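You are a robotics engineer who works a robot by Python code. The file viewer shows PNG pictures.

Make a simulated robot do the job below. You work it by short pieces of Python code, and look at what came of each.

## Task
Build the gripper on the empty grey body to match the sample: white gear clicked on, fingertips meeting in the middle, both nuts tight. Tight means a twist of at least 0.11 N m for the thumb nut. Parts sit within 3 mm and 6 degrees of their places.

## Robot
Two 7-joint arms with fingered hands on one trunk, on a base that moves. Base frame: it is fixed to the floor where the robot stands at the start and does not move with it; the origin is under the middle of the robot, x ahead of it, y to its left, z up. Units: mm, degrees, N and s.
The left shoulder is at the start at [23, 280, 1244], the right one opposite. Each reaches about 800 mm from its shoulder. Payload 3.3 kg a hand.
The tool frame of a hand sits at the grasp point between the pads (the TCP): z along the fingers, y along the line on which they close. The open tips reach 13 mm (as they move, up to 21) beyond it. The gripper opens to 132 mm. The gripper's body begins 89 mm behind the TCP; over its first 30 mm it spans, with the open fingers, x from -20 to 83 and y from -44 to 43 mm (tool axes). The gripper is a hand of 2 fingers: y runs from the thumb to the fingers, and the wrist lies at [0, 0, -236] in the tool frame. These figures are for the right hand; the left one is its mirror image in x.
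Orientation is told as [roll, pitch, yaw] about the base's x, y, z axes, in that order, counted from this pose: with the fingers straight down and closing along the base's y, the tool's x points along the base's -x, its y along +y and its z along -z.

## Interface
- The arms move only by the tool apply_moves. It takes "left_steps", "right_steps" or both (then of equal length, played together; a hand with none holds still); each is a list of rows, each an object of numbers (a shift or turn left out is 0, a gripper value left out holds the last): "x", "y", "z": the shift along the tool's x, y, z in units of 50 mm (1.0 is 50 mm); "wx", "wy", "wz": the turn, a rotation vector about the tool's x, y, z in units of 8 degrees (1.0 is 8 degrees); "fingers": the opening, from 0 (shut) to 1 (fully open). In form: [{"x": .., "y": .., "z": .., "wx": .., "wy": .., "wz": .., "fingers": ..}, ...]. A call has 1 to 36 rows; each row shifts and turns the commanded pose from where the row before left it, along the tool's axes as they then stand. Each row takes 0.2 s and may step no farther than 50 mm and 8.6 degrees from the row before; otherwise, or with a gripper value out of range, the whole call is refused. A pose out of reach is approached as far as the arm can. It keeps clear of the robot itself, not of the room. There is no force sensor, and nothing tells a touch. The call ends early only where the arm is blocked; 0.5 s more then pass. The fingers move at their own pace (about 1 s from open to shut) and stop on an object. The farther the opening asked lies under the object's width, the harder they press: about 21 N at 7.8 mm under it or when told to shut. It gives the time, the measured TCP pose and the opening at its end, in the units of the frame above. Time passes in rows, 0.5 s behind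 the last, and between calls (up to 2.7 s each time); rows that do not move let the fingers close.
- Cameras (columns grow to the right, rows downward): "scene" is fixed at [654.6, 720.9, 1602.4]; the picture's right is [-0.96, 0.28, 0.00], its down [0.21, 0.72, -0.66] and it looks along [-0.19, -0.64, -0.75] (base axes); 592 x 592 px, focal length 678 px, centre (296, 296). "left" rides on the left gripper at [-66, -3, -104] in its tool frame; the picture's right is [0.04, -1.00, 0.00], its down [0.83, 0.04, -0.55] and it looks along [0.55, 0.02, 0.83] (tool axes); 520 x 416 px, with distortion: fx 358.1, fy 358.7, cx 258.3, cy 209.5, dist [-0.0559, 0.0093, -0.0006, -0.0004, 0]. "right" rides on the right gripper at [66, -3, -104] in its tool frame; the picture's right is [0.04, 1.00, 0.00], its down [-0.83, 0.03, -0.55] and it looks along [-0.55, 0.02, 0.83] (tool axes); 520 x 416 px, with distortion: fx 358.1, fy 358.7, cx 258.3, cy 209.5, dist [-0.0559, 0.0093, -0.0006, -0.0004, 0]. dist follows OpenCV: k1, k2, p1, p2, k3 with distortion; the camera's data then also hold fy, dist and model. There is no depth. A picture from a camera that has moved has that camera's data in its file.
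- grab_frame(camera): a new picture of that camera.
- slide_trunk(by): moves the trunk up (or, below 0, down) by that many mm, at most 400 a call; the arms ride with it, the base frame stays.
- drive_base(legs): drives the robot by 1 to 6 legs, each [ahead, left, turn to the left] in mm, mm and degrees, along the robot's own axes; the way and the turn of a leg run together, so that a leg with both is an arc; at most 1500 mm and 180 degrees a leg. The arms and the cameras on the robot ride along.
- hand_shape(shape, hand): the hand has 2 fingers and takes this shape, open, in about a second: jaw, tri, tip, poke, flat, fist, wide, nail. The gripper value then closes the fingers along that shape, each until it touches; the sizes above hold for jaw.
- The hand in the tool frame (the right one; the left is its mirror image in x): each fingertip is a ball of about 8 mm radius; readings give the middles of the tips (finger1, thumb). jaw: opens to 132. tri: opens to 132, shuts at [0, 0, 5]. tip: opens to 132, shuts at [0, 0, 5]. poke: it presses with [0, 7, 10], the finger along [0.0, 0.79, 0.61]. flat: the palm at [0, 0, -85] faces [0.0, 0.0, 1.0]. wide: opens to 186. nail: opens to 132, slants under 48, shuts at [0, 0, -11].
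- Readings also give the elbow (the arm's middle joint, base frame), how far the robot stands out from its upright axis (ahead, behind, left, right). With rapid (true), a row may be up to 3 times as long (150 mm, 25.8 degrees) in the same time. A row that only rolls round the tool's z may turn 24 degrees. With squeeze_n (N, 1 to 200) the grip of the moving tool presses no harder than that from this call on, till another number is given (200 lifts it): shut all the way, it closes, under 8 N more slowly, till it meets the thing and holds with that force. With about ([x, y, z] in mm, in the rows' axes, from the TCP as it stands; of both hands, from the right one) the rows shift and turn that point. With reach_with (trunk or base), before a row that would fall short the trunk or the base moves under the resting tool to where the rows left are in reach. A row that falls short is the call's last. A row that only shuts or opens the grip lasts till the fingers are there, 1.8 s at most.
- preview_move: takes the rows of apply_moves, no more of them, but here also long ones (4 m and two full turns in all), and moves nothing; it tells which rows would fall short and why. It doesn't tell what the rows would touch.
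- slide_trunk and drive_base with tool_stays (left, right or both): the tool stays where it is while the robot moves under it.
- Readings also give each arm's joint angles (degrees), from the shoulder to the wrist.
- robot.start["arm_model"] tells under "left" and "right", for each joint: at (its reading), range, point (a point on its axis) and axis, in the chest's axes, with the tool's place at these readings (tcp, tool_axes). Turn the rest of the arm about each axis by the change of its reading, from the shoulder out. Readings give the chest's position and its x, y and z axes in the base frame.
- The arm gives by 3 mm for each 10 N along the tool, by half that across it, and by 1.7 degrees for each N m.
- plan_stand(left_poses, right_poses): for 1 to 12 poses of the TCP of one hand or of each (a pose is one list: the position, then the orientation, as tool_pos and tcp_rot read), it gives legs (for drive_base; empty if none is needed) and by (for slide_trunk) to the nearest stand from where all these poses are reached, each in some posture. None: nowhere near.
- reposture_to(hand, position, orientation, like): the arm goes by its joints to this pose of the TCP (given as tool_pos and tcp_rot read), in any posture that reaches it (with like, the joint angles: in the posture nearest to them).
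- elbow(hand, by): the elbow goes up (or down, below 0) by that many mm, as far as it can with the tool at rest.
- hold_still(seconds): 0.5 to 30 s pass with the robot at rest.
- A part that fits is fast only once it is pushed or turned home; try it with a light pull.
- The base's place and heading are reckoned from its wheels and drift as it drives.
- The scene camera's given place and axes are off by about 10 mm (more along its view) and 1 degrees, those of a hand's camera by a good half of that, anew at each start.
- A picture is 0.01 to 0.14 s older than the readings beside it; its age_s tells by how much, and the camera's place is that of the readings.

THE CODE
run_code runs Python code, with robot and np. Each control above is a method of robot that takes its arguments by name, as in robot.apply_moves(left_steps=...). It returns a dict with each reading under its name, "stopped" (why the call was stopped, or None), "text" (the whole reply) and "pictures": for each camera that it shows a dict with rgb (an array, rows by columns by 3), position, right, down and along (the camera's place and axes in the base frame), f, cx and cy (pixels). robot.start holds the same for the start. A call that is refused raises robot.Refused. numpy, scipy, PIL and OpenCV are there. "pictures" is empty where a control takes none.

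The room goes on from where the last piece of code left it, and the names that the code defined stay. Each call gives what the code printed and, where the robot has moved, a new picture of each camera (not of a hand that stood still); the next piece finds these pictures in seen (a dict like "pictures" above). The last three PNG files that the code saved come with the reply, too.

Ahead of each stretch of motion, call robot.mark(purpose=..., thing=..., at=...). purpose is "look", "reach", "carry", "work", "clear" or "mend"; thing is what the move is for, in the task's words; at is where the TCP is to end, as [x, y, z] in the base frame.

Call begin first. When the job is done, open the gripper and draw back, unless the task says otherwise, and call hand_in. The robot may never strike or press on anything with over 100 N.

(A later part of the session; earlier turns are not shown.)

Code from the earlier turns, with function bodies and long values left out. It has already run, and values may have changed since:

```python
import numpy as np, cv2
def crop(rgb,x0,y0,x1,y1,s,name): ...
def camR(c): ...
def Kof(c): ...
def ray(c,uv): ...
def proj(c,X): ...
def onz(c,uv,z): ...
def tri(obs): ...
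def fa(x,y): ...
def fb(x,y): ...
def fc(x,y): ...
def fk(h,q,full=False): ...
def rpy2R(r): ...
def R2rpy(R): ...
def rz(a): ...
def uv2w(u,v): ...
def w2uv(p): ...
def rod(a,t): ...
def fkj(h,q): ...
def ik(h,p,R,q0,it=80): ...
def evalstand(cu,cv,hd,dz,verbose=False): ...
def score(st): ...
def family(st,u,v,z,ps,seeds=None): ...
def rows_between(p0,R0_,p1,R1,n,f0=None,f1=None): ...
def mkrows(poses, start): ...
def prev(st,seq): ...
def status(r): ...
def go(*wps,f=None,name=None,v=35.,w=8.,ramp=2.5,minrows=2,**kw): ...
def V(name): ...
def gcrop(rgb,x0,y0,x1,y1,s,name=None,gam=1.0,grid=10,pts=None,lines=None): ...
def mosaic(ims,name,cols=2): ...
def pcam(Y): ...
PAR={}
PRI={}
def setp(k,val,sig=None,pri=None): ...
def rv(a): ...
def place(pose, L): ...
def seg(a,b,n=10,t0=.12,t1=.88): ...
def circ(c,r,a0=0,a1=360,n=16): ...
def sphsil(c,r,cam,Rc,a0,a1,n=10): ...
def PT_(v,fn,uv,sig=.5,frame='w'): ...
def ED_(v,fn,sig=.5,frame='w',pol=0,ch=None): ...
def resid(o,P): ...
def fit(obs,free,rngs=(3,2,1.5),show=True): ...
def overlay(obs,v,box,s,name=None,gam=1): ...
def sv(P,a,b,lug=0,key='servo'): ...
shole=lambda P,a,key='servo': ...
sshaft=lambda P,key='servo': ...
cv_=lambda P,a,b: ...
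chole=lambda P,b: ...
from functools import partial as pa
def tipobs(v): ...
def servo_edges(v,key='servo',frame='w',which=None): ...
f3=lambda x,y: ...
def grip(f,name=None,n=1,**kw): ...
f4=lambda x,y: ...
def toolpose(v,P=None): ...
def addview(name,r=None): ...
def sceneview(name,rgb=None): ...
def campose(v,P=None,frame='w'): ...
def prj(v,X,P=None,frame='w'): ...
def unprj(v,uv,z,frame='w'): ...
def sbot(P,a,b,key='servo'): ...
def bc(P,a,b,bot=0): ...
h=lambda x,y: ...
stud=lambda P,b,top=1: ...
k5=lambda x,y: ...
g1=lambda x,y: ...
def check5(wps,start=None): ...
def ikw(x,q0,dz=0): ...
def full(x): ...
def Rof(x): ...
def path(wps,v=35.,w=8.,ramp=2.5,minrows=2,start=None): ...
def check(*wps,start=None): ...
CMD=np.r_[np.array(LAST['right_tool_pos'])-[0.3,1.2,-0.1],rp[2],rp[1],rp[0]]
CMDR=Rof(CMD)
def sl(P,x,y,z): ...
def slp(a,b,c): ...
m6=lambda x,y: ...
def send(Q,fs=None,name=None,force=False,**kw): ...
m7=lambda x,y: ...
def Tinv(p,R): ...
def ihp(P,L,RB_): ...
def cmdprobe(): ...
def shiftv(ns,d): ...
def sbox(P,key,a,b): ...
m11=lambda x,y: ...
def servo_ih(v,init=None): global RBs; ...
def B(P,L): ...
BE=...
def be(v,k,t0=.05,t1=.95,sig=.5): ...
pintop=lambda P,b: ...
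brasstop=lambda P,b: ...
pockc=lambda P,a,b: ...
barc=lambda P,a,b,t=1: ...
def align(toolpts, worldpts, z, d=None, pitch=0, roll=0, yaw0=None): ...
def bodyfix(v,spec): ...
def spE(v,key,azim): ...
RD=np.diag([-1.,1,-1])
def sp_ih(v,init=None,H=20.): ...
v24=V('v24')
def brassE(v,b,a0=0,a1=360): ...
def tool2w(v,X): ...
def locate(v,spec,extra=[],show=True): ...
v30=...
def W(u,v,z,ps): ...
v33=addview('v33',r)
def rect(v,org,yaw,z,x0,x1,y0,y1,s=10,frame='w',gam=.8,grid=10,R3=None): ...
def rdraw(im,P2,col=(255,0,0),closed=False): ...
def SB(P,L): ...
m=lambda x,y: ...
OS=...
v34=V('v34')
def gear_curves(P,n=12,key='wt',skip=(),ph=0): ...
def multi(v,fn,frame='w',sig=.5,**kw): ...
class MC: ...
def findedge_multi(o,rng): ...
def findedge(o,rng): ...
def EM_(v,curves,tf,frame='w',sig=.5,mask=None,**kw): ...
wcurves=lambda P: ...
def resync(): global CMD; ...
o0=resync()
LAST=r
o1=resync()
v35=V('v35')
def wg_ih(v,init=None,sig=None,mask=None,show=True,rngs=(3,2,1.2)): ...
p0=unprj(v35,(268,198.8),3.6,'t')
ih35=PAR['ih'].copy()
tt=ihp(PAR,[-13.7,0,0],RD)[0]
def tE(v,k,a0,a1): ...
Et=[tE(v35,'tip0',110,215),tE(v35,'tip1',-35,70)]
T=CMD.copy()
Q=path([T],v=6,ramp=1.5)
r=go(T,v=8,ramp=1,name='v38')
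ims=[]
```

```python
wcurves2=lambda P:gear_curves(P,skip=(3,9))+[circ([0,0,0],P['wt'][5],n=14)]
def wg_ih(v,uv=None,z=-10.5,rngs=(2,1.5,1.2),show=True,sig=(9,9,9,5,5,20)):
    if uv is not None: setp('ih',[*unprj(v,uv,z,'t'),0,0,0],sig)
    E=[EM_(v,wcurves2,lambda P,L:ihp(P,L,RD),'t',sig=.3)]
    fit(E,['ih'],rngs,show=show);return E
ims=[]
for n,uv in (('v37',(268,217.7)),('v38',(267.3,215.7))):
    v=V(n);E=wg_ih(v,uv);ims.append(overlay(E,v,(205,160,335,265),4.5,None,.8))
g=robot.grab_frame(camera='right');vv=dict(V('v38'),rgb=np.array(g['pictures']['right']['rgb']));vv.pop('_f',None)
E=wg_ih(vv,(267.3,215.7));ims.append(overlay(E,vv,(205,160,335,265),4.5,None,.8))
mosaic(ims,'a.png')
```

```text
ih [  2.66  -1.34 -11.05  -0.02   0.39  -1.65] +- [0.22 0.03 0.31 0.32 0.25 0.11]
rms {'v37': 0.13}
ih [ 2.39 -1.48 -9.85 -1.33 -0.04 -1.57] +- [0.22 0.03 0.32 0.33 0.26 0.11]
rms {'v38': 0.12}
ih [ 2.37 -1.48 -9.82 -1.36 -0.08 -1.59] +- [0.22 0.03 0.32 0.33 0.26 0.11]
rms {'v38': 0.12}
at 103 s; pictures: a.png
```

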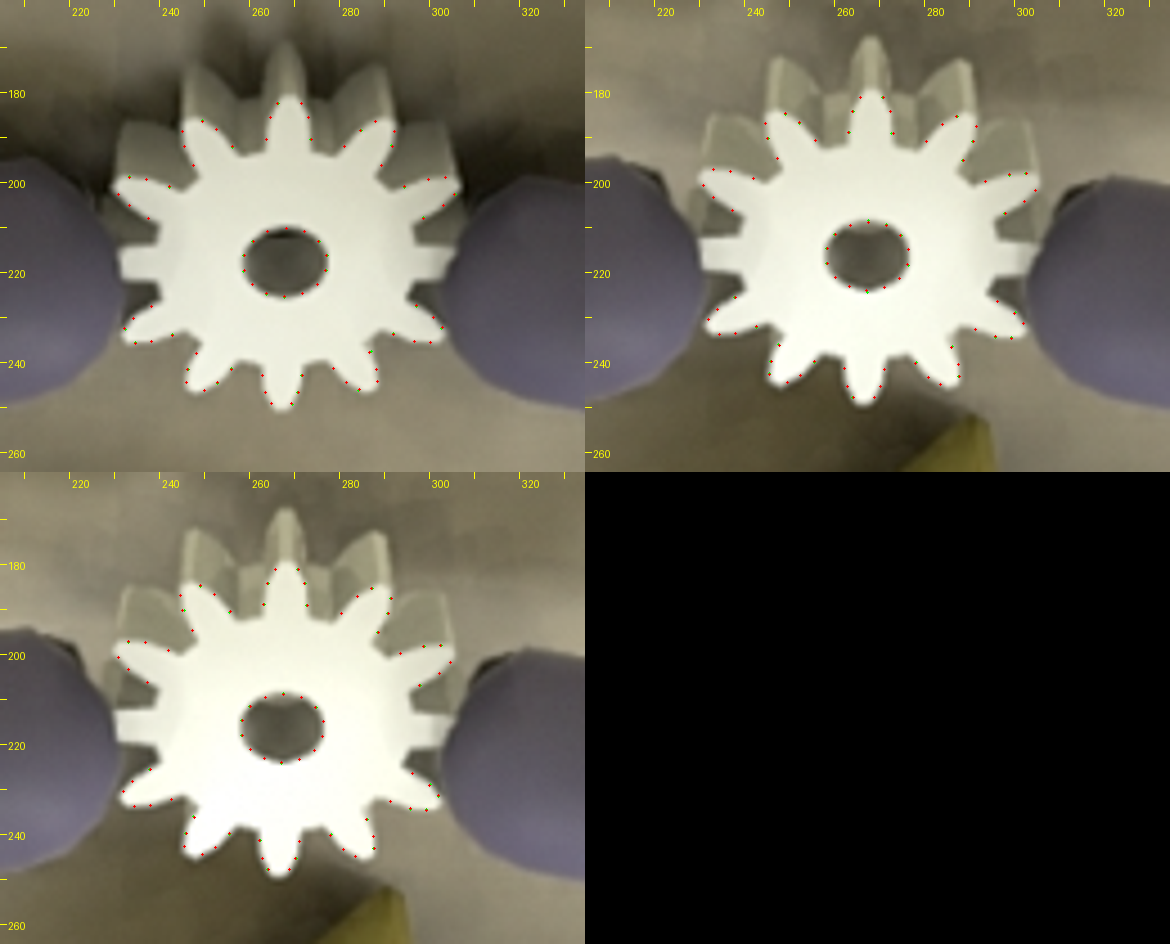

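```python
r=robot.hold_still(seconds=1.5);LAST=r;status(r)
v39=addview('v39',r)
E=wg_ih(v39,(267.3,215.7))
```

```text
t 104.4 pos [711.7, -120.1, 867.8] rot [0.0, 0.0, 117.4] cmd [ 710.56 -121.52  866.7   117.3     0.      0.  ] err [1.14 1.42 1.1 ] w 22.2 tips [[0.1, 18.0, -10.5], [-0.1, -21.7, -11.0]] q [77.2, 52.7, -121.6, 31.1, -57.7, 29.8, -121.9] chest [296.4, 478.1, 1303.9]
ih [ 2.35 -1.48 -9.79 -1.34 -0.04 -1.58] +- [0.22 0.03 0.32 0.33 0.26 0.11]
rms {'v39': 0.12}
at 104 s; pictures: scene
```

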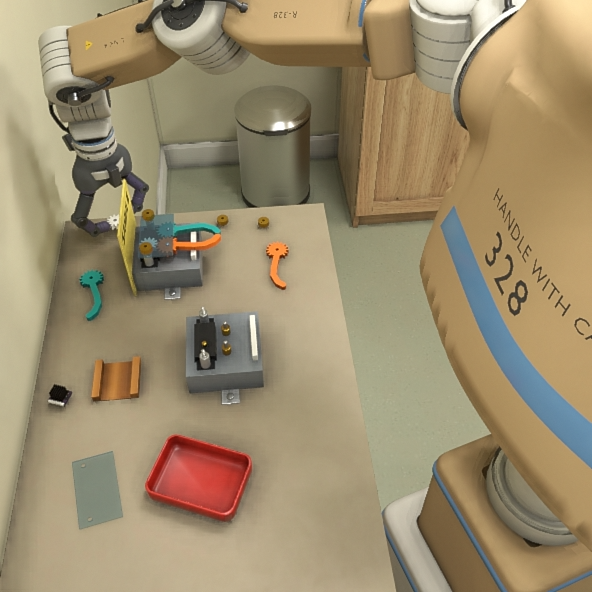

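```python
sh_=B(PAR,PAR['shaft'])[0]
T=align(ihp(PAR,[0,0,-8],RD),sh_,910,None,yaw0=102.4);print(T)
Q=path([W(142,-272,950,128),W(135,-262,992,127),W(80,-150,992,121),np.r_[T[:2],945,102.4],np.r_[T[:2],922,102.4]],v=24,ramp=3)
Q2=path([T],v=5,ramp=1,start=Q[-1])
r=send(np.vstack([Q,Q2]),None,'v40');v40=V('v40')
E=wg_ih(v40,(267.3,215.7))
gcrop(v40['rgb'],120,0,480,330,3,'a.png',.8)
```

```text
[623.78 185.21 910.   102.4    0.     0.  ]
t 110.9 pos [625.5, 185.5, 911.2] rot [0.1, -0.1, 102.4] cmd [623.78 185.21 910.   102.4    0.     0.  ] err [1.72 0.29 1.2 ] w 21.2 tips [[-0.3, 17.2, -10.9], [-0.6, -20.9, -10.4]] q [93.4, 51.4, -117.7, 119.5, -66.5, -10.5, -31.1] chest [296.6, 478.8, 1302.5]
ih [ 2.33 -1.48 -8.54 -7.67  2.53 -2.18] +- [0.37 0.05 0.56 0.59 0.53 0.2 ]
rms {'v40': 0.29}
at 111 s; pictures: scene, right, a.png
```

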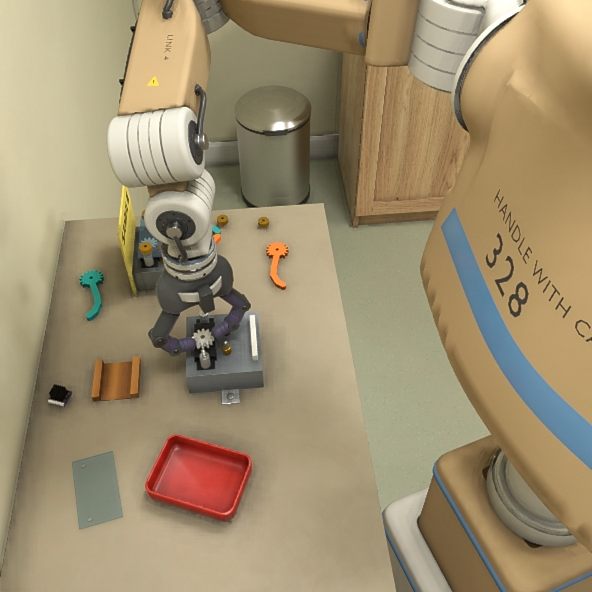

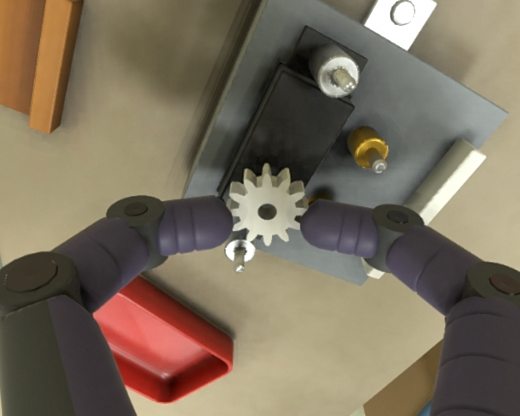

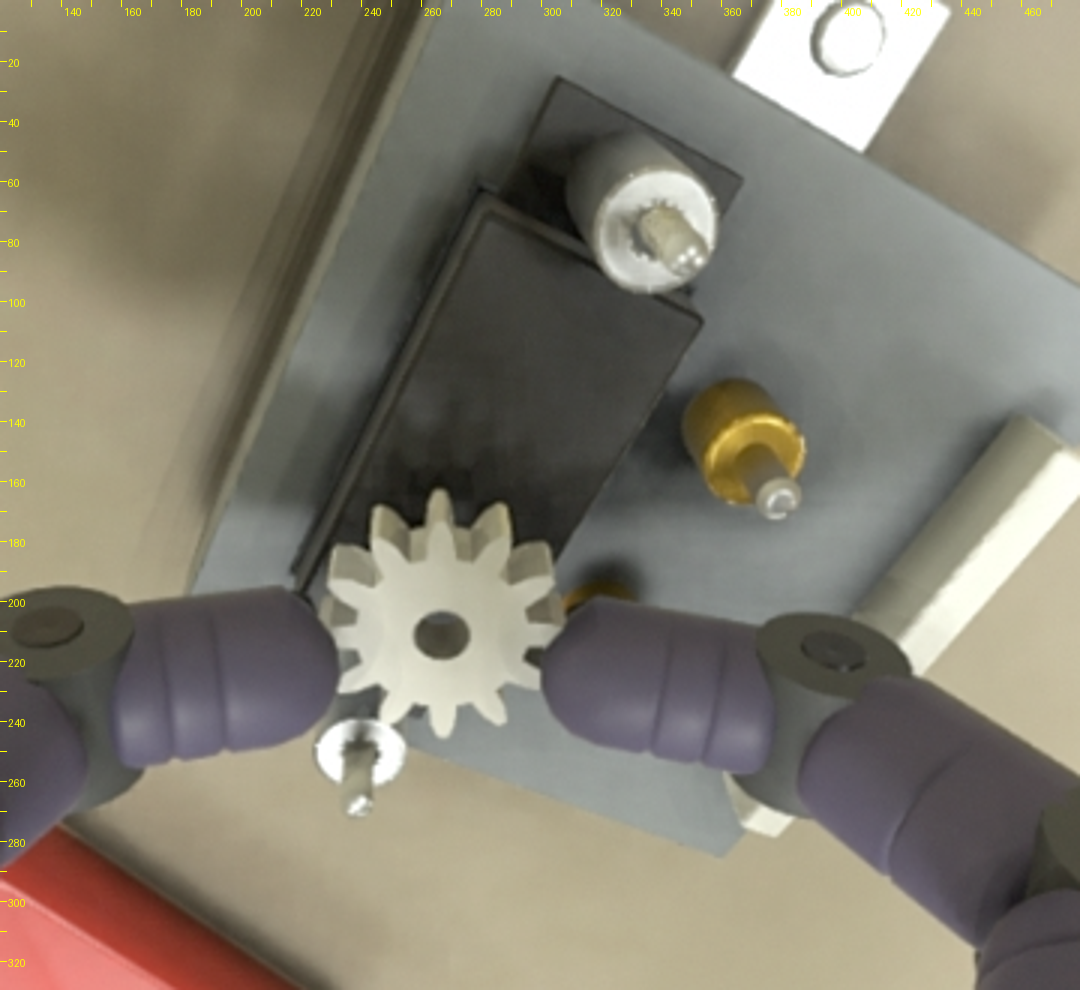

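```python
m=lambda x,y:(120+x/3-.5,y/3-.5)
wcurves3=lambda P:gear_curves(P,skip=(3,9,2,10))+[circ([0,0,0],P['wt'][5],n=14)]
setp('ih',[*unprj(v40,m(442,636),-7.5,'t'),-4,0,-3],(9,9,9,8,8,20))
def wg_ih2(v,rngs=(2,1.5,1.2),curves=None,show=True):
    E=[EM_(v,curves or wcurves3,lambda P,L:ihp(P,L,RD),'t',sig=.3)]
    fit(E,['ih'],rngs,show=show);return E
E=wg_ih2(v40)
spec40=[('u+',.03,.72),('v-',.03,.78),('v+',.06,.65),('bar0',.1,.45),('bar1',.03,.45)]
O40=[PT_(v40,pa(pintop,b=-1),m(779,499),.5),PT_(v40,pa(stud,b=-1),m(688,259),.7),PT_(v40,pa(stud,b=1),m(358,803),.7)]
setp('d_v40',[1,0,1,0,0,0],1);fit(O40,['d_v40'],(2,))
E40=locate(v40,spec40,O40)
print('bore bottom',tool2w(v40,ihp(PAR,[0,0,-8],RD)),'top',tool2w(v40,ihp(PAR,[0,0,0],RD)),'shaft',sh_)
bt=[ihp(PAR,np.array([[13.9,0,-8.]])@rv([0,0,a]).T,RD)[0] for a in range(120,241,30)]
gcrop(v40['rgb'],205,150,335,265,8,'a.png',.8,pts=[(E[0]['uv'],(0,255,0)),(E[0]['fn'](PAR),(255,0,0)),(prj(v40,bt,None,'t'),(0,0,255))])
overlay(E40,v40,(120,0,520,330),2.6,'b.png',.8)
```

```text
ih [ 3.7  -1.68 -8.87 -1.14 -2.2  -3.14] +- [0.25 0.03 0.36 0.45 0.34 0.12]
rms {'v40': 0.15}
d_v40 [ 0.18 -0.12  0.62  0.22  0.34  0.4 ] +- [0.26 0.25 0.47 0.65 0.49 0.27]
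rms {'v40': 0.21}
d_v40 [-0.1   0.01  0.5   0.15  0.09  0.09] +- [0.08 0.09 0.13 0.09 0.1  0.08]
rms {'v40': 0.51}
bore bottom [[625.9  182.22 911.37]] top [[626.14 181.94 919.36]] shaft [625.55 183.19 906.96]
at 111 s; pictures: a.png, b.png
```

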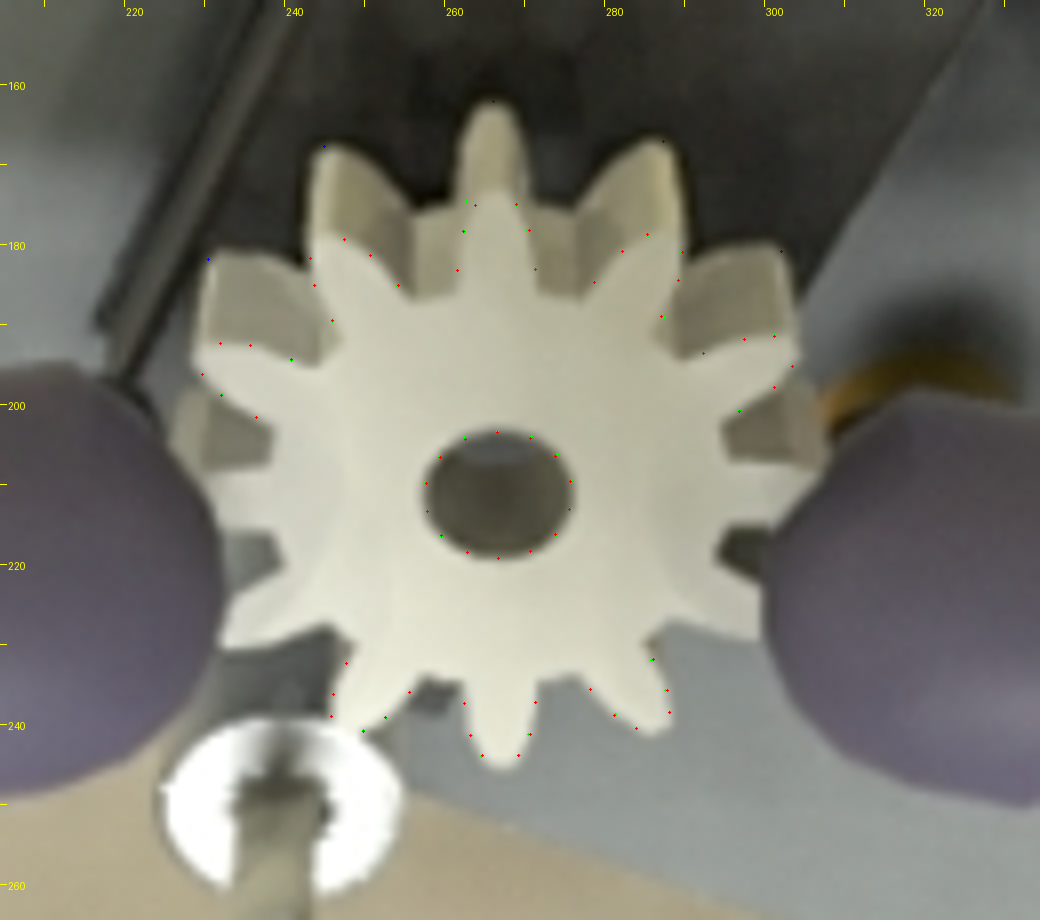

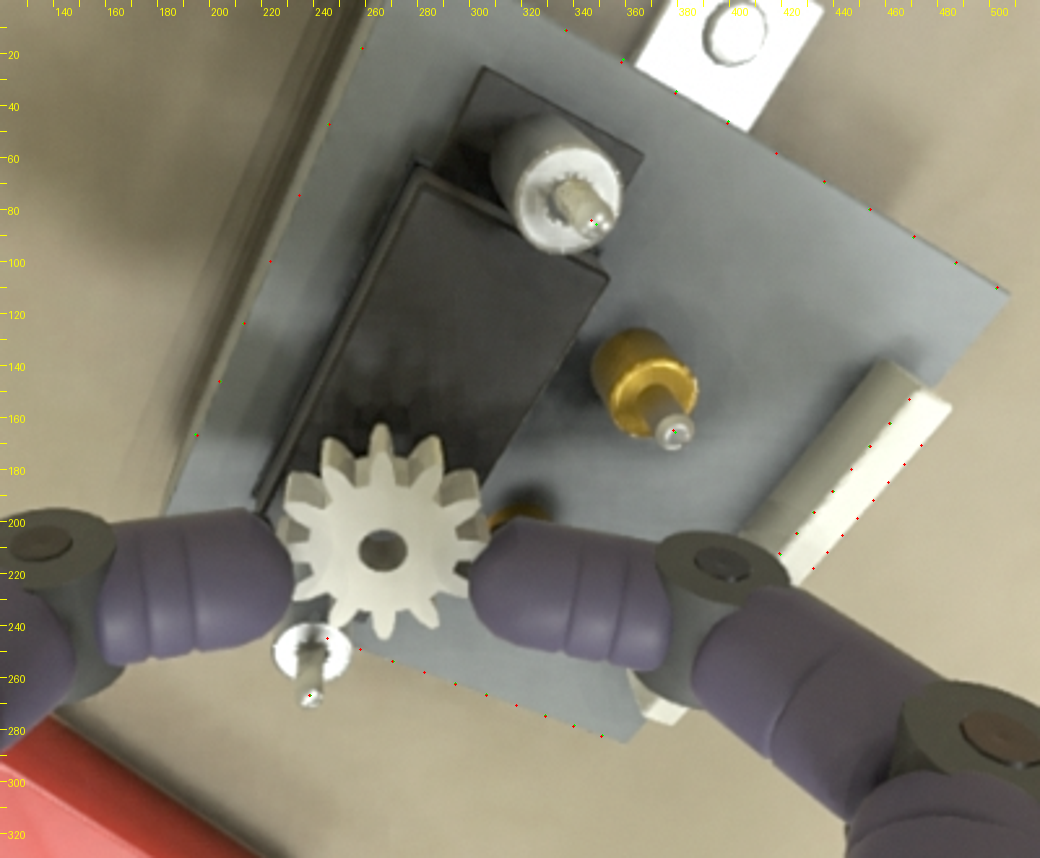

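```python
T=CMD.copy();T[:3]+=[-0.35,0.9,-3.2]
r=go(T,v=2,ramp=1,name='v41');v41=V('v41')
E=wg_ih2(v41,(2.5,1.5,1.2));PAR['d_v41']=PAR['d_v40'].copy()
E41=locate(v41,spec40)
bb=tool2w(v41,ihp(PAR,[0,0,-8],RD))[0];print('bore bottom',bb,'shaft',sh_)
i1=overlay(E,v41,(205,150,335,265),4.5,None,.8)
e=sh_-bb
if np.abs(e[:2]).max()<1.0:
    T=CMD.copy();T[:2]+=e[:2];T1=T.copy();T1[2]-=0.8;T[2]+=e[2]-3.5
    r=go(T1,T,v=1.6,ramp=1,name='v42');v42=V('v42')
    E=wg_ih2(v42,(3,2,1.2));PAR['d_v42']=PAR['d_v41'].copy()
    E42=locate(v42,spec40)
    print('bore bottom',tool2w(v42,ihp(PAR,[0,0,-8],RD))[0],'top',tool2w(v42,ihp(PAR,[0,0,0],RD))[0])
    mosaic([i1,overlay(E,v42,(205,150,335,265),4.5,None,.8)],'a.png')
else: i1.save('a.png')
```

```text
t 111.7 pos [626.0, 186.5, 908.1] rot [0.1, -0.1, 102.4] cmd [623.43 186.11 906.8  102.4    0.     0.  ] err [2.57 0.39 1.3 ] w 21.2 tips [[-0.3, 17.2, -10.9], [-0.6, -20.9, -10.4]] q [92.8, 51.0, -117.8, 119.0, -66.2, -10.8, -31.3] chest [296.6, 478.9, 1302.5]
ih [ 3.68 -1.68 -8.84 -1.13 -2.44 -3.19] +- [0.25 0.03 0.37 0.46 0.35 0.12]
rms {'v41': 0.19}
d_v41 [ 0.9   0.3   0.75  0.1  -0.04  0.08] +- [0.08 0.09 0.13 0.1  0.11 0.08]
rms {'v41': 0.36}
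bore bottom [626.53 183.46 908.39] shaft [625.55 183.19 906.96]
t 113.2 pos [624.5, 186.1, 903.5] rot [0.1, -0.1, 102.4] cmd [622.46 185.83 901.87 102.4    0.     0.  ] err [2.04 0.27 1.63] w 21.1 tips [[-0.3, 17.2, -10.9], [-0.6, -20.9, -10.4]] q [91.9, 51.0, -118.0, 118.7, -65.5, -11.6, -31.6] chest [296.6, 478.9, 1302.5]
ih [ 4.09 -2.02 -9.21 -1.45 -1.85 -2.19] +- [0.25 0.03 0.37 0.44 0.34 0.12]
rms {'v42': 0.23}
d_v42 [ 0.2   0.21  0.32  0.11 -0.02  0.04] +- [0.08 0.08 0.12 0.1  0.11 0.08]
rms {'v42': 0.41}
bore bottom [625.25 182.68 903.4 ] top [625.51 182.46 911.39]
at 113 s; pictures: scene, right, a.png
```

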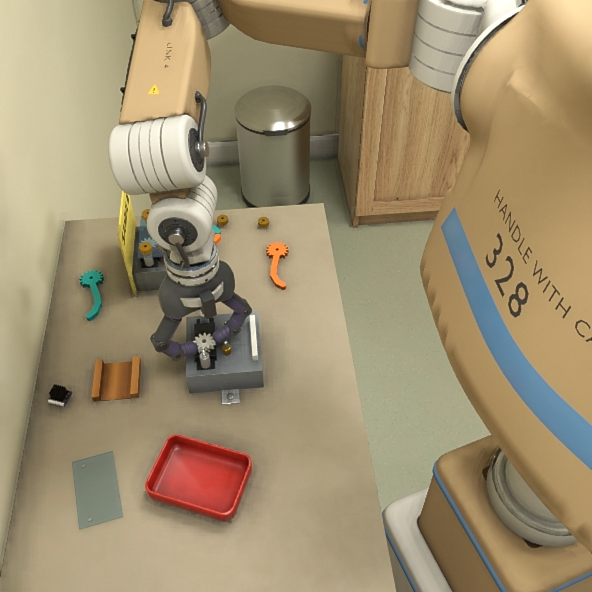

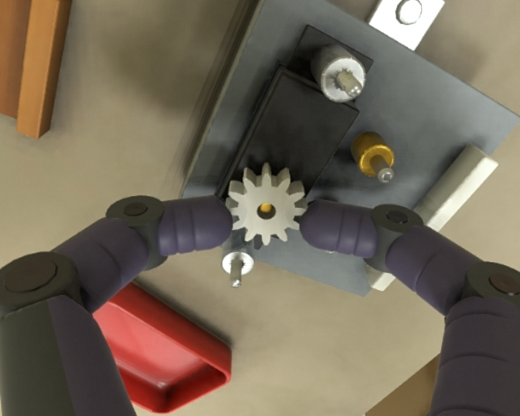

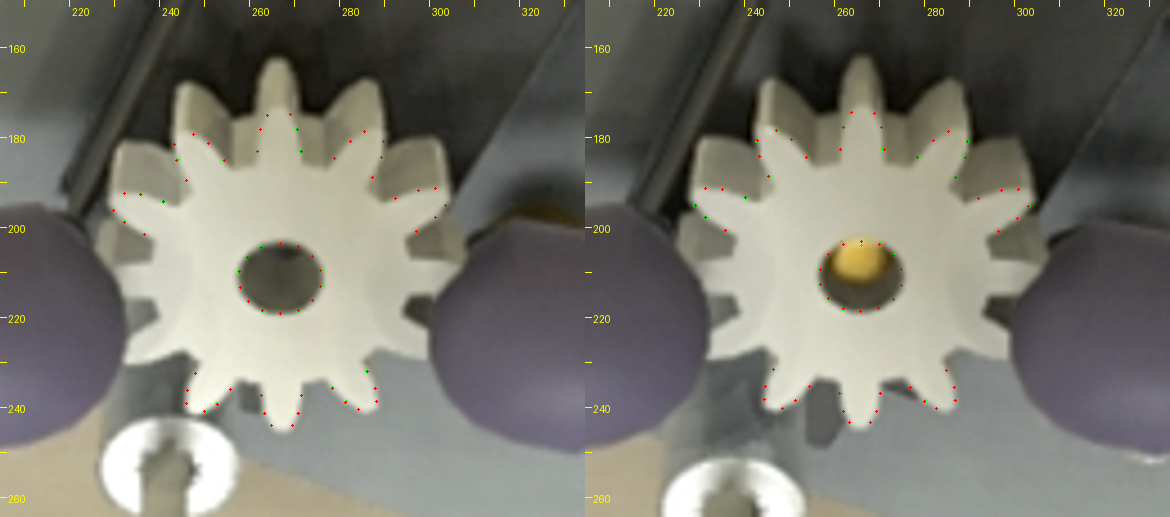

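```python
T=CMD.copy();T[:3]+=[0.15,0.15,-2.5]
r=go(T,v=1.5,ramp=1,name='v43');v43=V('v43')
E=wg_ih2(v43,(3,2,1.2));PAR['d_v43']=PAR['d_v42'].copy()
E43=locate(v43,spec40)
print('top',tool2w(v43,ihp(PAR,[0,0,0],RD))[0])
r=grip(0.245,quiet=True)
robot.mark(purpose='work',thing='white gear',at=[625.5,183.0,904])
Tp=np.array([625.3,182.9,913,103,0,0])
r=go(np.r_[T[:2],909,T[3]],Tp,v=5,ramp=1,name='v44');v44=V('v44')
PAR['d_v44']=PAR['d_v42'].copy();E44=locate(v44,spec40)
setp('wgw',[625.4,182.9,910,194.6,0,0],[3,3,3,10,4,4])
def wg_w(v,curves=None,rngs=(3,2,1.2)):
    E=[EM_(v,curves or wcurves,lambda P,L:place(P['wgw'],L),sig=.3)];fit(E,['wgw'],rngs);return E
E=wg_w(v44)
overlay(E,v44,(205,140,335,255),8,'a.png',.8)
```

```text
t 113.9 pos [624.2, 186.5, 901.2] rot [0.1, -0.1, 102.4] cmd [622.61 185.98 899.37 102.4    0.     0.  ] err [1.59 0.52 1.83] w 21.6 tips [[-0.3, 17.2, -10.9], [-0.6, -20.9, -10.4]] q [91.6, 50.9, -118.0, 118.4, -65.3, -11.8, -31.9] chest [296.4, 479.1, 1302.5]
ih [ 4.22 -1.88 -9.94  0.41 -0.74 -1.36] +- [0.24 0.03 0.36 0.42 0.33 0.12]
rms {'v43': 0.21}
d_v43 [ 0.17  0.24  1.17  0.07 -0.    0.01] +- [0.07 0.08 0.12 0.1  0.11 0.08]
rms {'v43': 0.34}
top [625.51 182.49 910.47]
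t 116.4 pos [626.4, 182.6, 912.8] rot [0.2, -0.3, 102.9] cmd [625.3 182.9 913.  103.    0.    0. ] err [ 1.1 -0.3 -0.2] w 31.7 tips [[-0.1, 24.4, -11.2], [0.6, -25.0, -11.4]] q [93.6, 52.0, -117.3, 119.3, -67.0, -10.0, -32.3] chest [296.5, 478.8, 1302.5]
d_v44 [ 0.22 -0.2   0.15  0.05  0.01  0.05] +- [0.1  0.1  0.15 0.1  0.11 0.09]
rms {'v44': 0.35}
wgw [625.61 182.71 909.96 193.9   -0.3   -0.49] +- [0.08 0.22 0.37 0.12 0.3  0.31]
rms {'v44': 0.15}
at 116 s; pictures: scene, right, a.png
```

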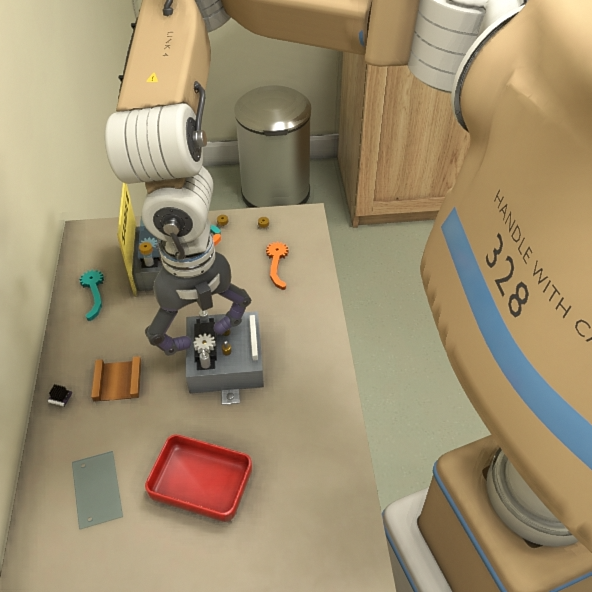

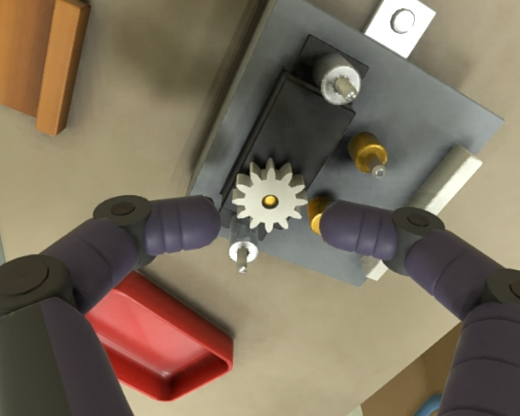

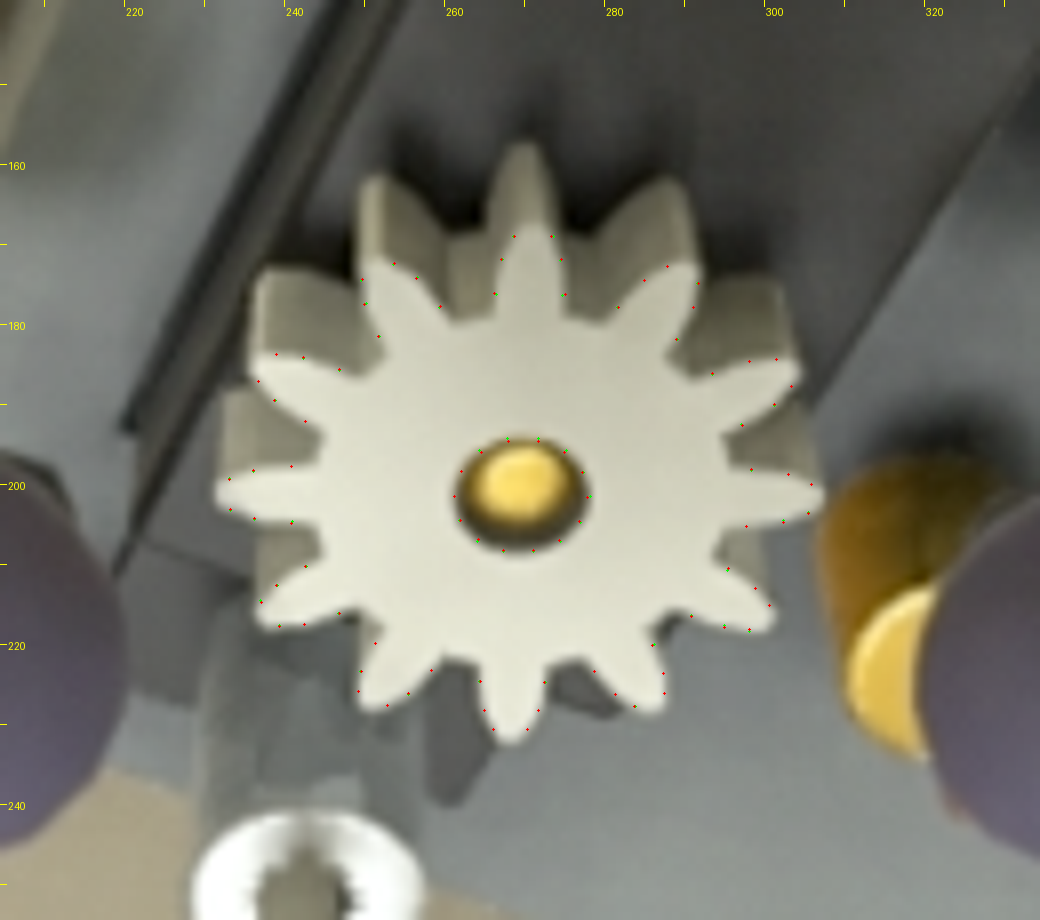

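```python
wtop=lambda P:gear_curves(P,skip=(0,1,5,6,7,8,9,10,11))
r=grip(0.015,quiet=True,squeeze_n=200)
T=CMD.copy();T[2]=903
r=go(T,v=2.5,ramp=1,name='v45');v45=V('v45')
PAR['d_v45']=np.array([0.2,0,2,0,0,0.]);
spec45=[('u+',.03,.66),('v-',.03,.78),('v+',.1,.6),('bar0',.1,.4),('bar1',.03,.4)]
E45=locate(v45,spec45)
w0=PAR['wgw'].copy()
def wg_h(v,curves):
    setp('wgw',PAR['wgw'],[.1,.1,3,3,.5,.5],w0)
    return wg_w(v,curves,(3,2,1.2))
E=wg_h(v45,wtop)
overlay(E+E45,v45,(170,110,400,290),4.5,'a.png',.8)
```

```text
t 119.6 pos [627.9, 182.6, 906.5] rot [0.1, -0.2, 103.0] cmd [625.3 182.9 903.  103.    0.    0. ] err [ 2.6 -0.3  3.5] w 0.2 tips [[-0.1, 4.0, -12.8], [-0.5, -7.0, -11.6]] q [92.2, 51.6, -117.5, 118.4, -66.0, -11.0, -32.9] chest [296.3, 478.9, 1302.6]
d_v45 [0.44 0.63 2.46 0.06 0.01 0.09] +- [0.09 0.09 0.13 0.1  0.11 0.08]
rms {'v45': 0.42}
wgw [625.61 182.71 909.73 194.13  -0.3   -0.37] +- [0.09 0.1  0.21 0.42 0.5  0.48]
rms {'v45': 0.27}
at 120 s; pictures: scene, right, a.png
```

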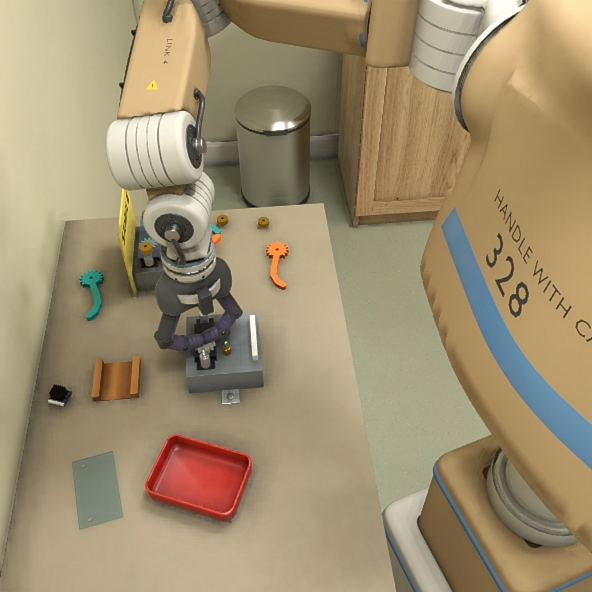

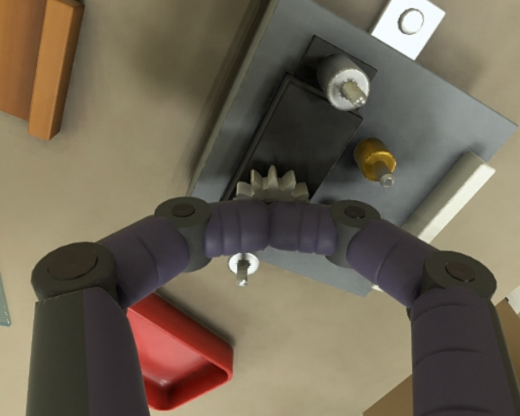

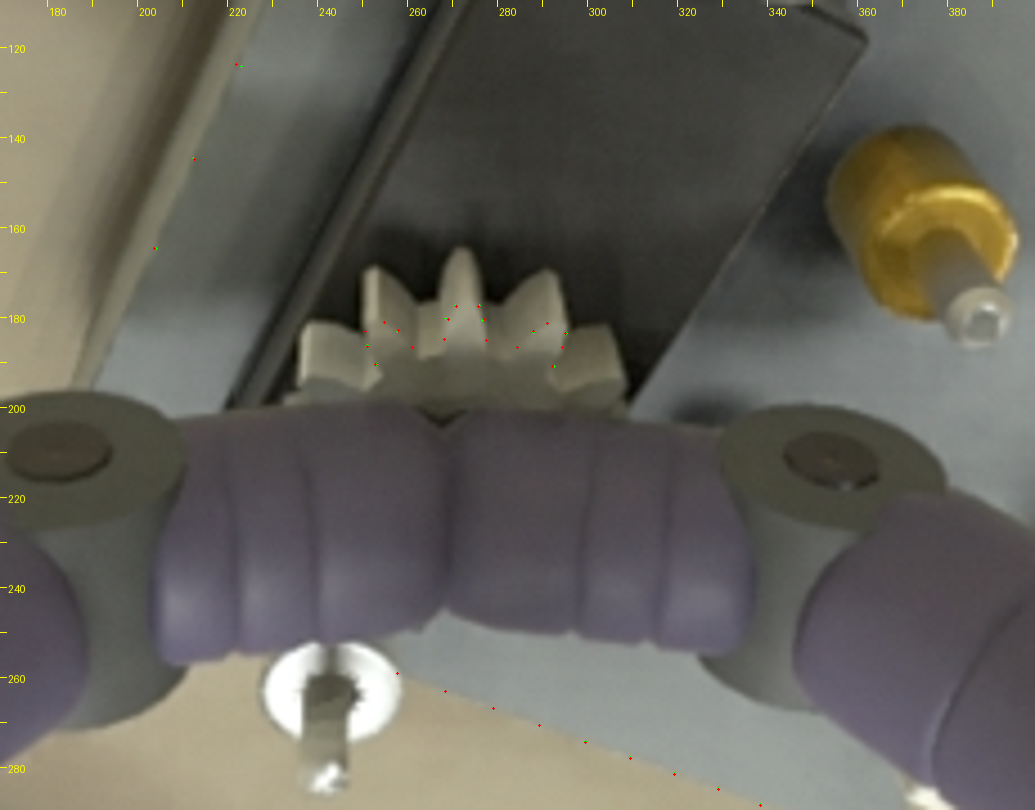

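```python
def wbot(P):
    C=[]
    r1=P['wt'][1]
    for k in (2,3,4):
        C.append(np.array([[r1-1.0,.79,-8],[r1-.35,.45,-8],[r1-.2,0,-8],[r1-.35,-.45,-8],[r1-1.0,-.79,-8]])@rv([0,0,30*k]).T)
        C.append(circ([0,0,-8],P['wt'][0],30*k+12,30*k+18,3)) if k<4 else None
    return C
E=wg_h(v44,wbot);E=wg_h(v45,wbot)
T[2]=899.5
r=go(T,v=2,ramp=1,name='v46');v46=V('v46')
PAR['d_v46']=np.array([0.4,.6,4,0,0,0.]);setp('d_v46',PAR['d_v46'])
def locate(v,spec,extra=[],show=True,sz=4):
    k='d_'+v['name'];PRI[k]=(np.zeros(6),np.array([1.5,1.5,sz,.12,.12,.12]))
    E=[be(v,*s) for s in spec]+extra;fit(E,[k],(5,2,1.5),show=show);return E
E46=locate(v46,spec45)
E=wg_h(v46,wbot)
overlay(E+E46,v46,(170,110,400,290),4.5,'a.png',.8)
```

```text
wgw [625.61 182.75 910.26 193.97  -0.45  -0.55] +- [0.08 0.1  0.23 0.49 0.49 0.49]
rms {'v44': 0.44}
wgw [625.61 182.74 910.03 194.02  -0.52  -0.51] +- [0.08 0.1  0.21 0.46 0.49 0.49]
rms {'v45': 0.35}
t 120.6 pos [628.2, 182.7, 906.0] rot [-0.1, -0.2, 103.0] cmd [625.3 182.9 899.5 103.    0.    0. ] err [ 2.9 -0.2  6.5] w 0.2 tips [[-0.1, 4.0, -12.8], [-0.2, -7.0, -12.8]] q [92.0, 51.6, -117.4, 117.9, -65.8, -11.0, -33.4] chest [294.3, 480.7, 1302.5]
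d_v46 [ 0.63  0.71  5.35  0.08 -0.03  0.12] +- [0.08 0.09 0.14 0.1  0.11 0.09]
rms {'v46': 0.43}
wgw [625.62 182.74 910.03 193.97  -0.48  -0.52] +- [0.08 0.09 0.2  0.45 0.49 0.49]
rms {'v46': 0.31}
at 121 s; pictures: scene, a.png
```

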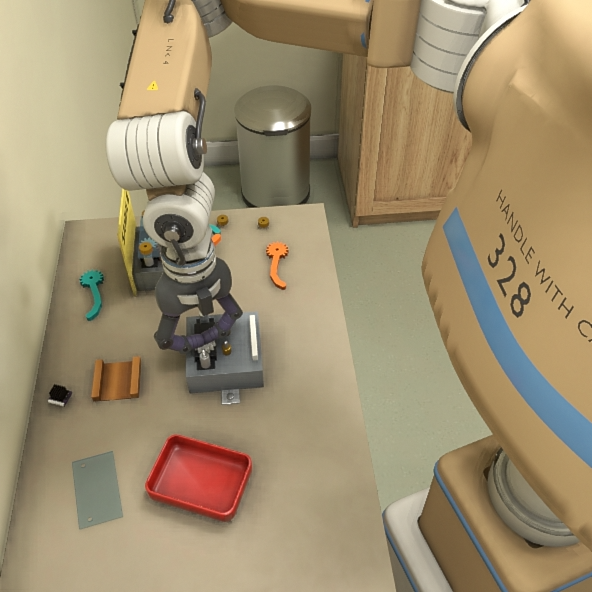

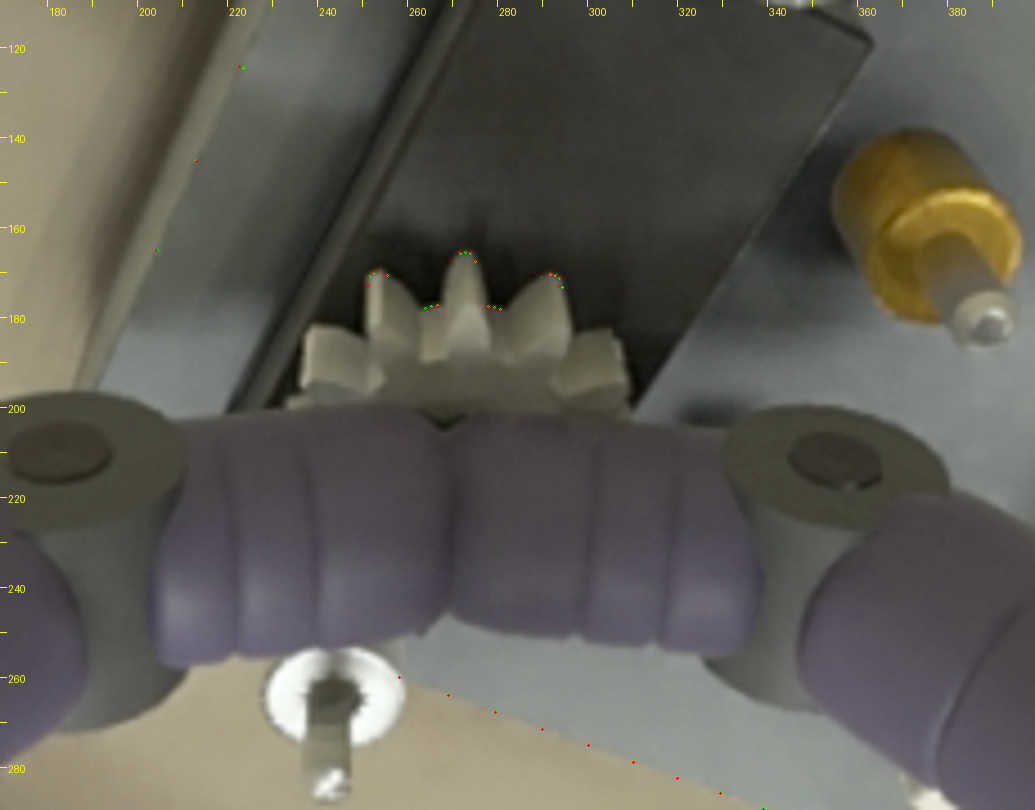

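```python
def sbe(v,k,t0,t1): return ED_(v,lambda P:BE[k](dict(P,body=P['sbody']),t0,t1),.4)
ES=[sbe(v33,'v-',.03,.9),sbe(v33,'u-',.02,.2),sbe(v33,'u-',.42,.62),sbe(v33,'v+',.03,.33),sbe(v33,'bar0',.35,.62),sbe(v33,'bar1',.35,.62),sbe(v33,'bar0',.02,.1),sbe(v33,'bar1',.02,.1)]
fit(ES+OS[2:4],['sbody'],(2,1.5))
setp('sw',[0,12,20,25],[.3,.3,5,5])
EW=[EM_(v33,lambda P:gear_curves(P,skip=(4,5))+[circ([0,0,0],P['wt'][5],n=12)],lambda P,L:SB(P,place(P['sw'],L)),sig=.4)]
fit(EW,['sw'],(2,1.2))
setp('ft',[13.4,18.1,1.55,1.3,0.8,2.5],[.01,.01,.3,.3,.3,.5])
setp('so',[-27.76,16.16,20,0],[.3,.3,5,5]);setp('st',[-27.76,-16.16,20,11.25],[.3,.3,5,5])
EO=[EM_(v33,lambda P:gear_curves(P,16,'ft',skip=(5,7,8,9,11)),lambda P,L:SB(P,place(P['so'],L)),sig=.4,ch=[1,-.5,-.5]),EM_(v33,lambda P:gear_curves(P,16,'ft',skip=(5,6,7,8,9,10)),lambda P,L:SB(P,place(P['st'],L)),sig=.4,ch=[-1,1,0])]
fit(EO,['so','st','ft'],(2,1.2))
overlay(ES+EW+EO,v33,(70,30,270,230),5.5,'a.png',.8)
```

```text
sbody [665.97 -28.85 888.52 -10.84] +- [0.04 0.09 0.18 0.08]
rms {'v33': 0.32}
sw [ 0.17 11.81 20.48 25.17] +- [0.16 0.22 0.4  0.16]
rms {'v33': 0.21}
so [-27.77  15.96  20.39   0.  ] +- [0.11 0.27 0.46 0.13]
st [-27.64 -15.94  19.87  11.12] +- [0.14 0.23 0.61 0.15]
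ft [13.4  18.1   1.57  1.3   0.99  2.5 ] +- [0.01 0.01 0.04 0.04 0.04 0.5 ]
rms {'v33': 0.3}
at 121 s; pictures: a.png
```

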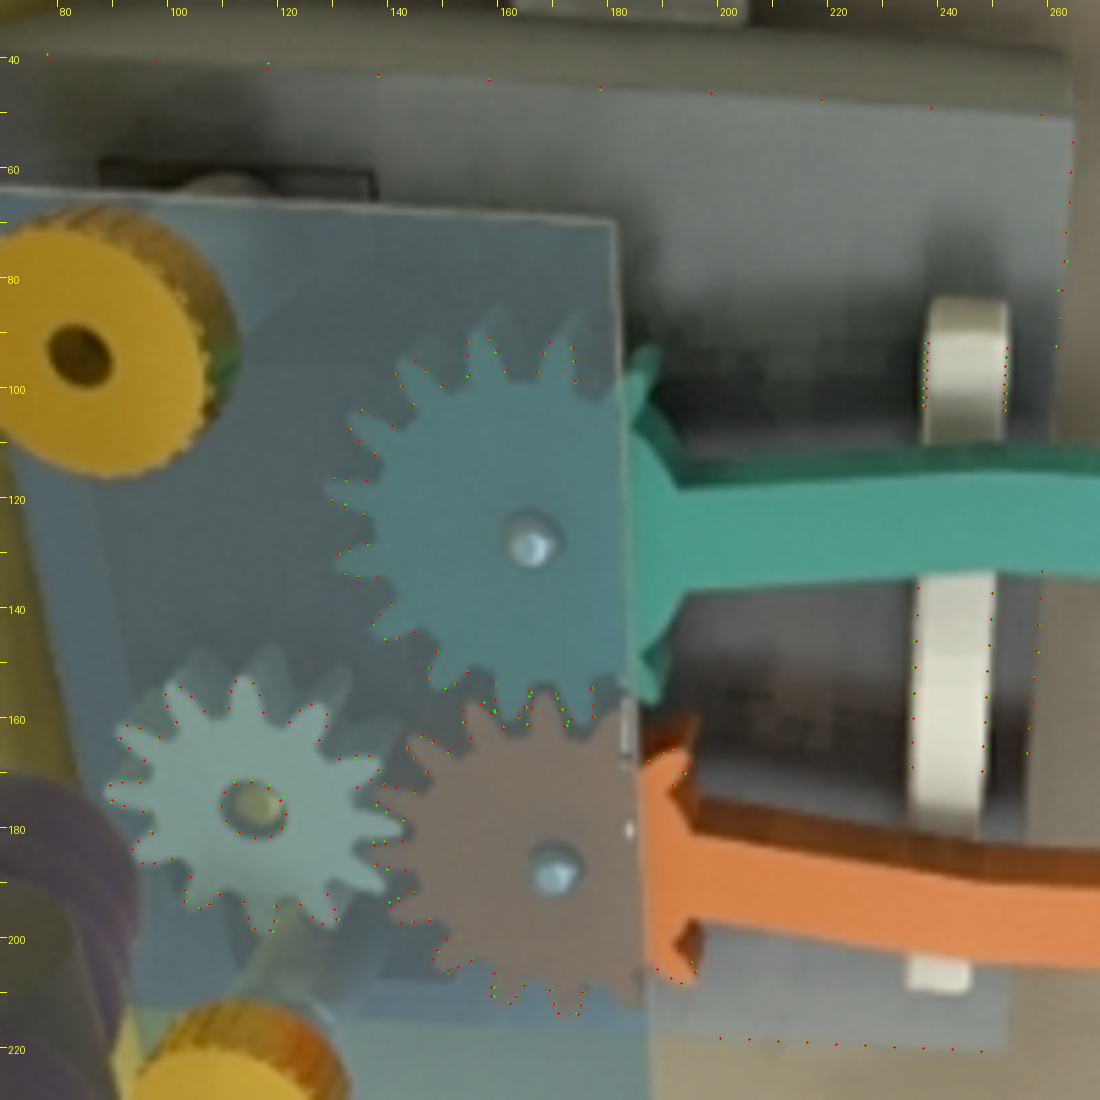

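```python
k=47
for z in (896,892.5):
    T[2]=z
    dprev=PAR['d_v%d'%(k-1)].copy()
    r=go(T,v=2,ramp=1,name='v%d'%k);v=V('v%d'%k)
    PAR['d_v%d'%k]=dprev+[0,0,2.6,0,0,0]
    Eb=locate(v,spec45,sz=20)
    E=wg_h(v,wbot);k+=1
    if PAR['wgw'][2]<909.4: break
overlay(E+Eb,v,(170,110,400,290),4.5,'a.png',.8)
```

```text
t 121.3 pos [628.1, 182.9, 905.0] rot [-0.1, -0.2, 103.0] cmd [625.3 182.9 896.  103.    0.    0. ] err [2.8 0.  9. ] w 0.2 tips [[-0.3, 3.2, -13.2], [0.4, -6.0, -13.7]] q [91.9, 51.6, -117.4, 117.8, -65.8, -11.1, -33.5] chest [294.1, 480.6, 1302.6]
d_v47 [ 0.75  0.72  8.32  0.08 -0.04  0.13] +- [0.09 0.09 0.13 0.1  0.11 0.09]
rms {'v47': 0.38}
wgw [625.63 182.75 909.97 193.92  -0.48  -0.52] +- [0.08 0.1  0.2  0.46 0.49 0.49]
rms {'v47': 0.36}
t 122.2 pos [627.2, 184.1, 904.4] rot [-0.1, -0.1, 103.0] cmd [625.3 182.9 892.5 103.    0.    0. ] err [ 1.9  1.2 11.9] w 0.9 tips [[0.3, 4.6, -13.5], [0.5, -6.1, -14.8]] q [91.6, 51.3, -117.4, 117.2, -65.7, -11.1, -33.7] chest [293.9, 479.8, 1303.4]
d_v48 [ 1.15  0.8  10.49  0.08 -0.05  0.03] +- [0.07 0.09 0.13 0.1  0.11 0.08]
rms {'v48': 0.32}
wgw [625.59 182.72 909.85 193.95  -0.54  -0.53] +- [0.08 0.1  0.2  0.48 0.49 0.49]
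rms {'v48': 0.44}
at 122 s; pictures: scene, a.png
```

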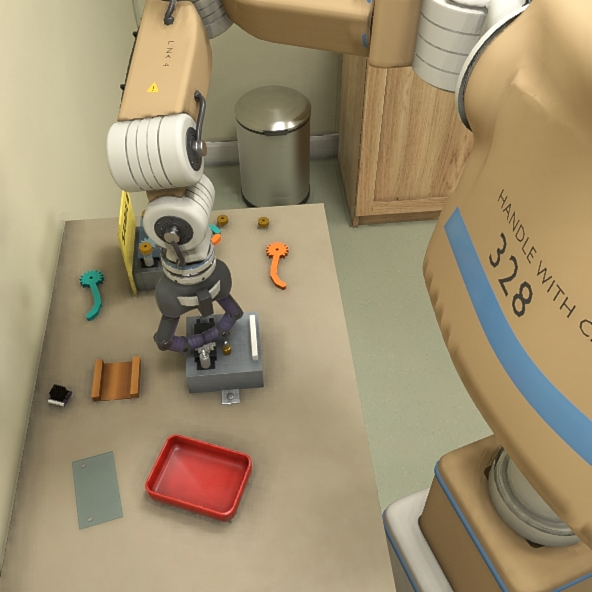

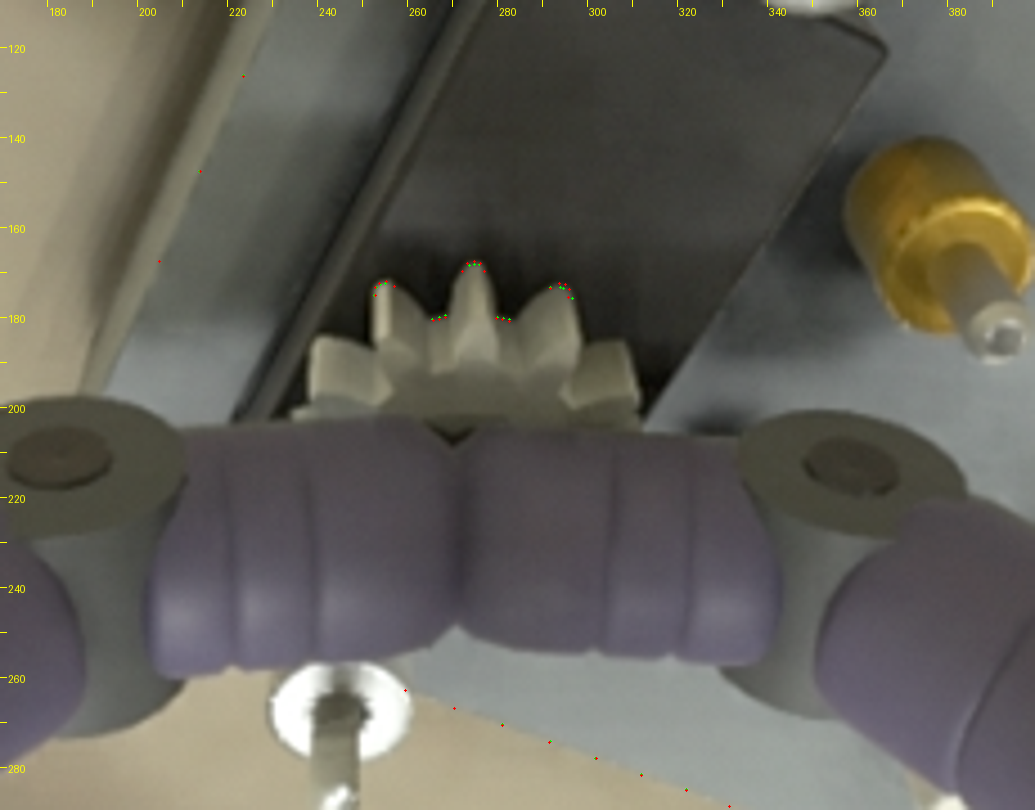

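```python
sb_=PAR['sbody'];b_=PAR['body']
i1=rect(v33,SB(PAR,[0,12,0])[0],sb_[3],sb_[2]+20.3,-8,8,-8,8,34,grid=2,gam=1)
i2=rect(v44,B(PAR,[0,12,0])[0],b_[3],b_[2]+20.3,-8,8,-8,8,34,grid=2,gam=1)
i3=rect(v24,B(PAR,[0,12,0])[0],b_[3],b_[2]+19.3,-8,8,-8,8,34,grid=2,gam=1)
i4=rect(v30,B(PAR,[0,12,0])[0],b_[3],b_[2]+19.3,-8,8,-8,8,34,grid=2,gam=1)
mosaic([i1,i2,i3,i4],'a.png')
for v in (v33,v44,v24,v30):
    c=campose(v)[0]-(SB if v is v33 else B)(PAR,[0,12,20])[0];print(v['name'],rz(11)@c[:2]/c[2])
gcrop(V('v9')['rgb'],215,100,270,160,14,'b.png',.7)
gcrop(V('v6')['rgb'],240,50,285,90,18,'c.png',.7)
```

```text
v33 [-0.4  -0.56]
v44 [ 0.32 -0.54]
v24 [ 0.06 -0.33]
v30 [ 0.07 -0.83]
at 122 s; pictures: a.png, b.png, c.png
```

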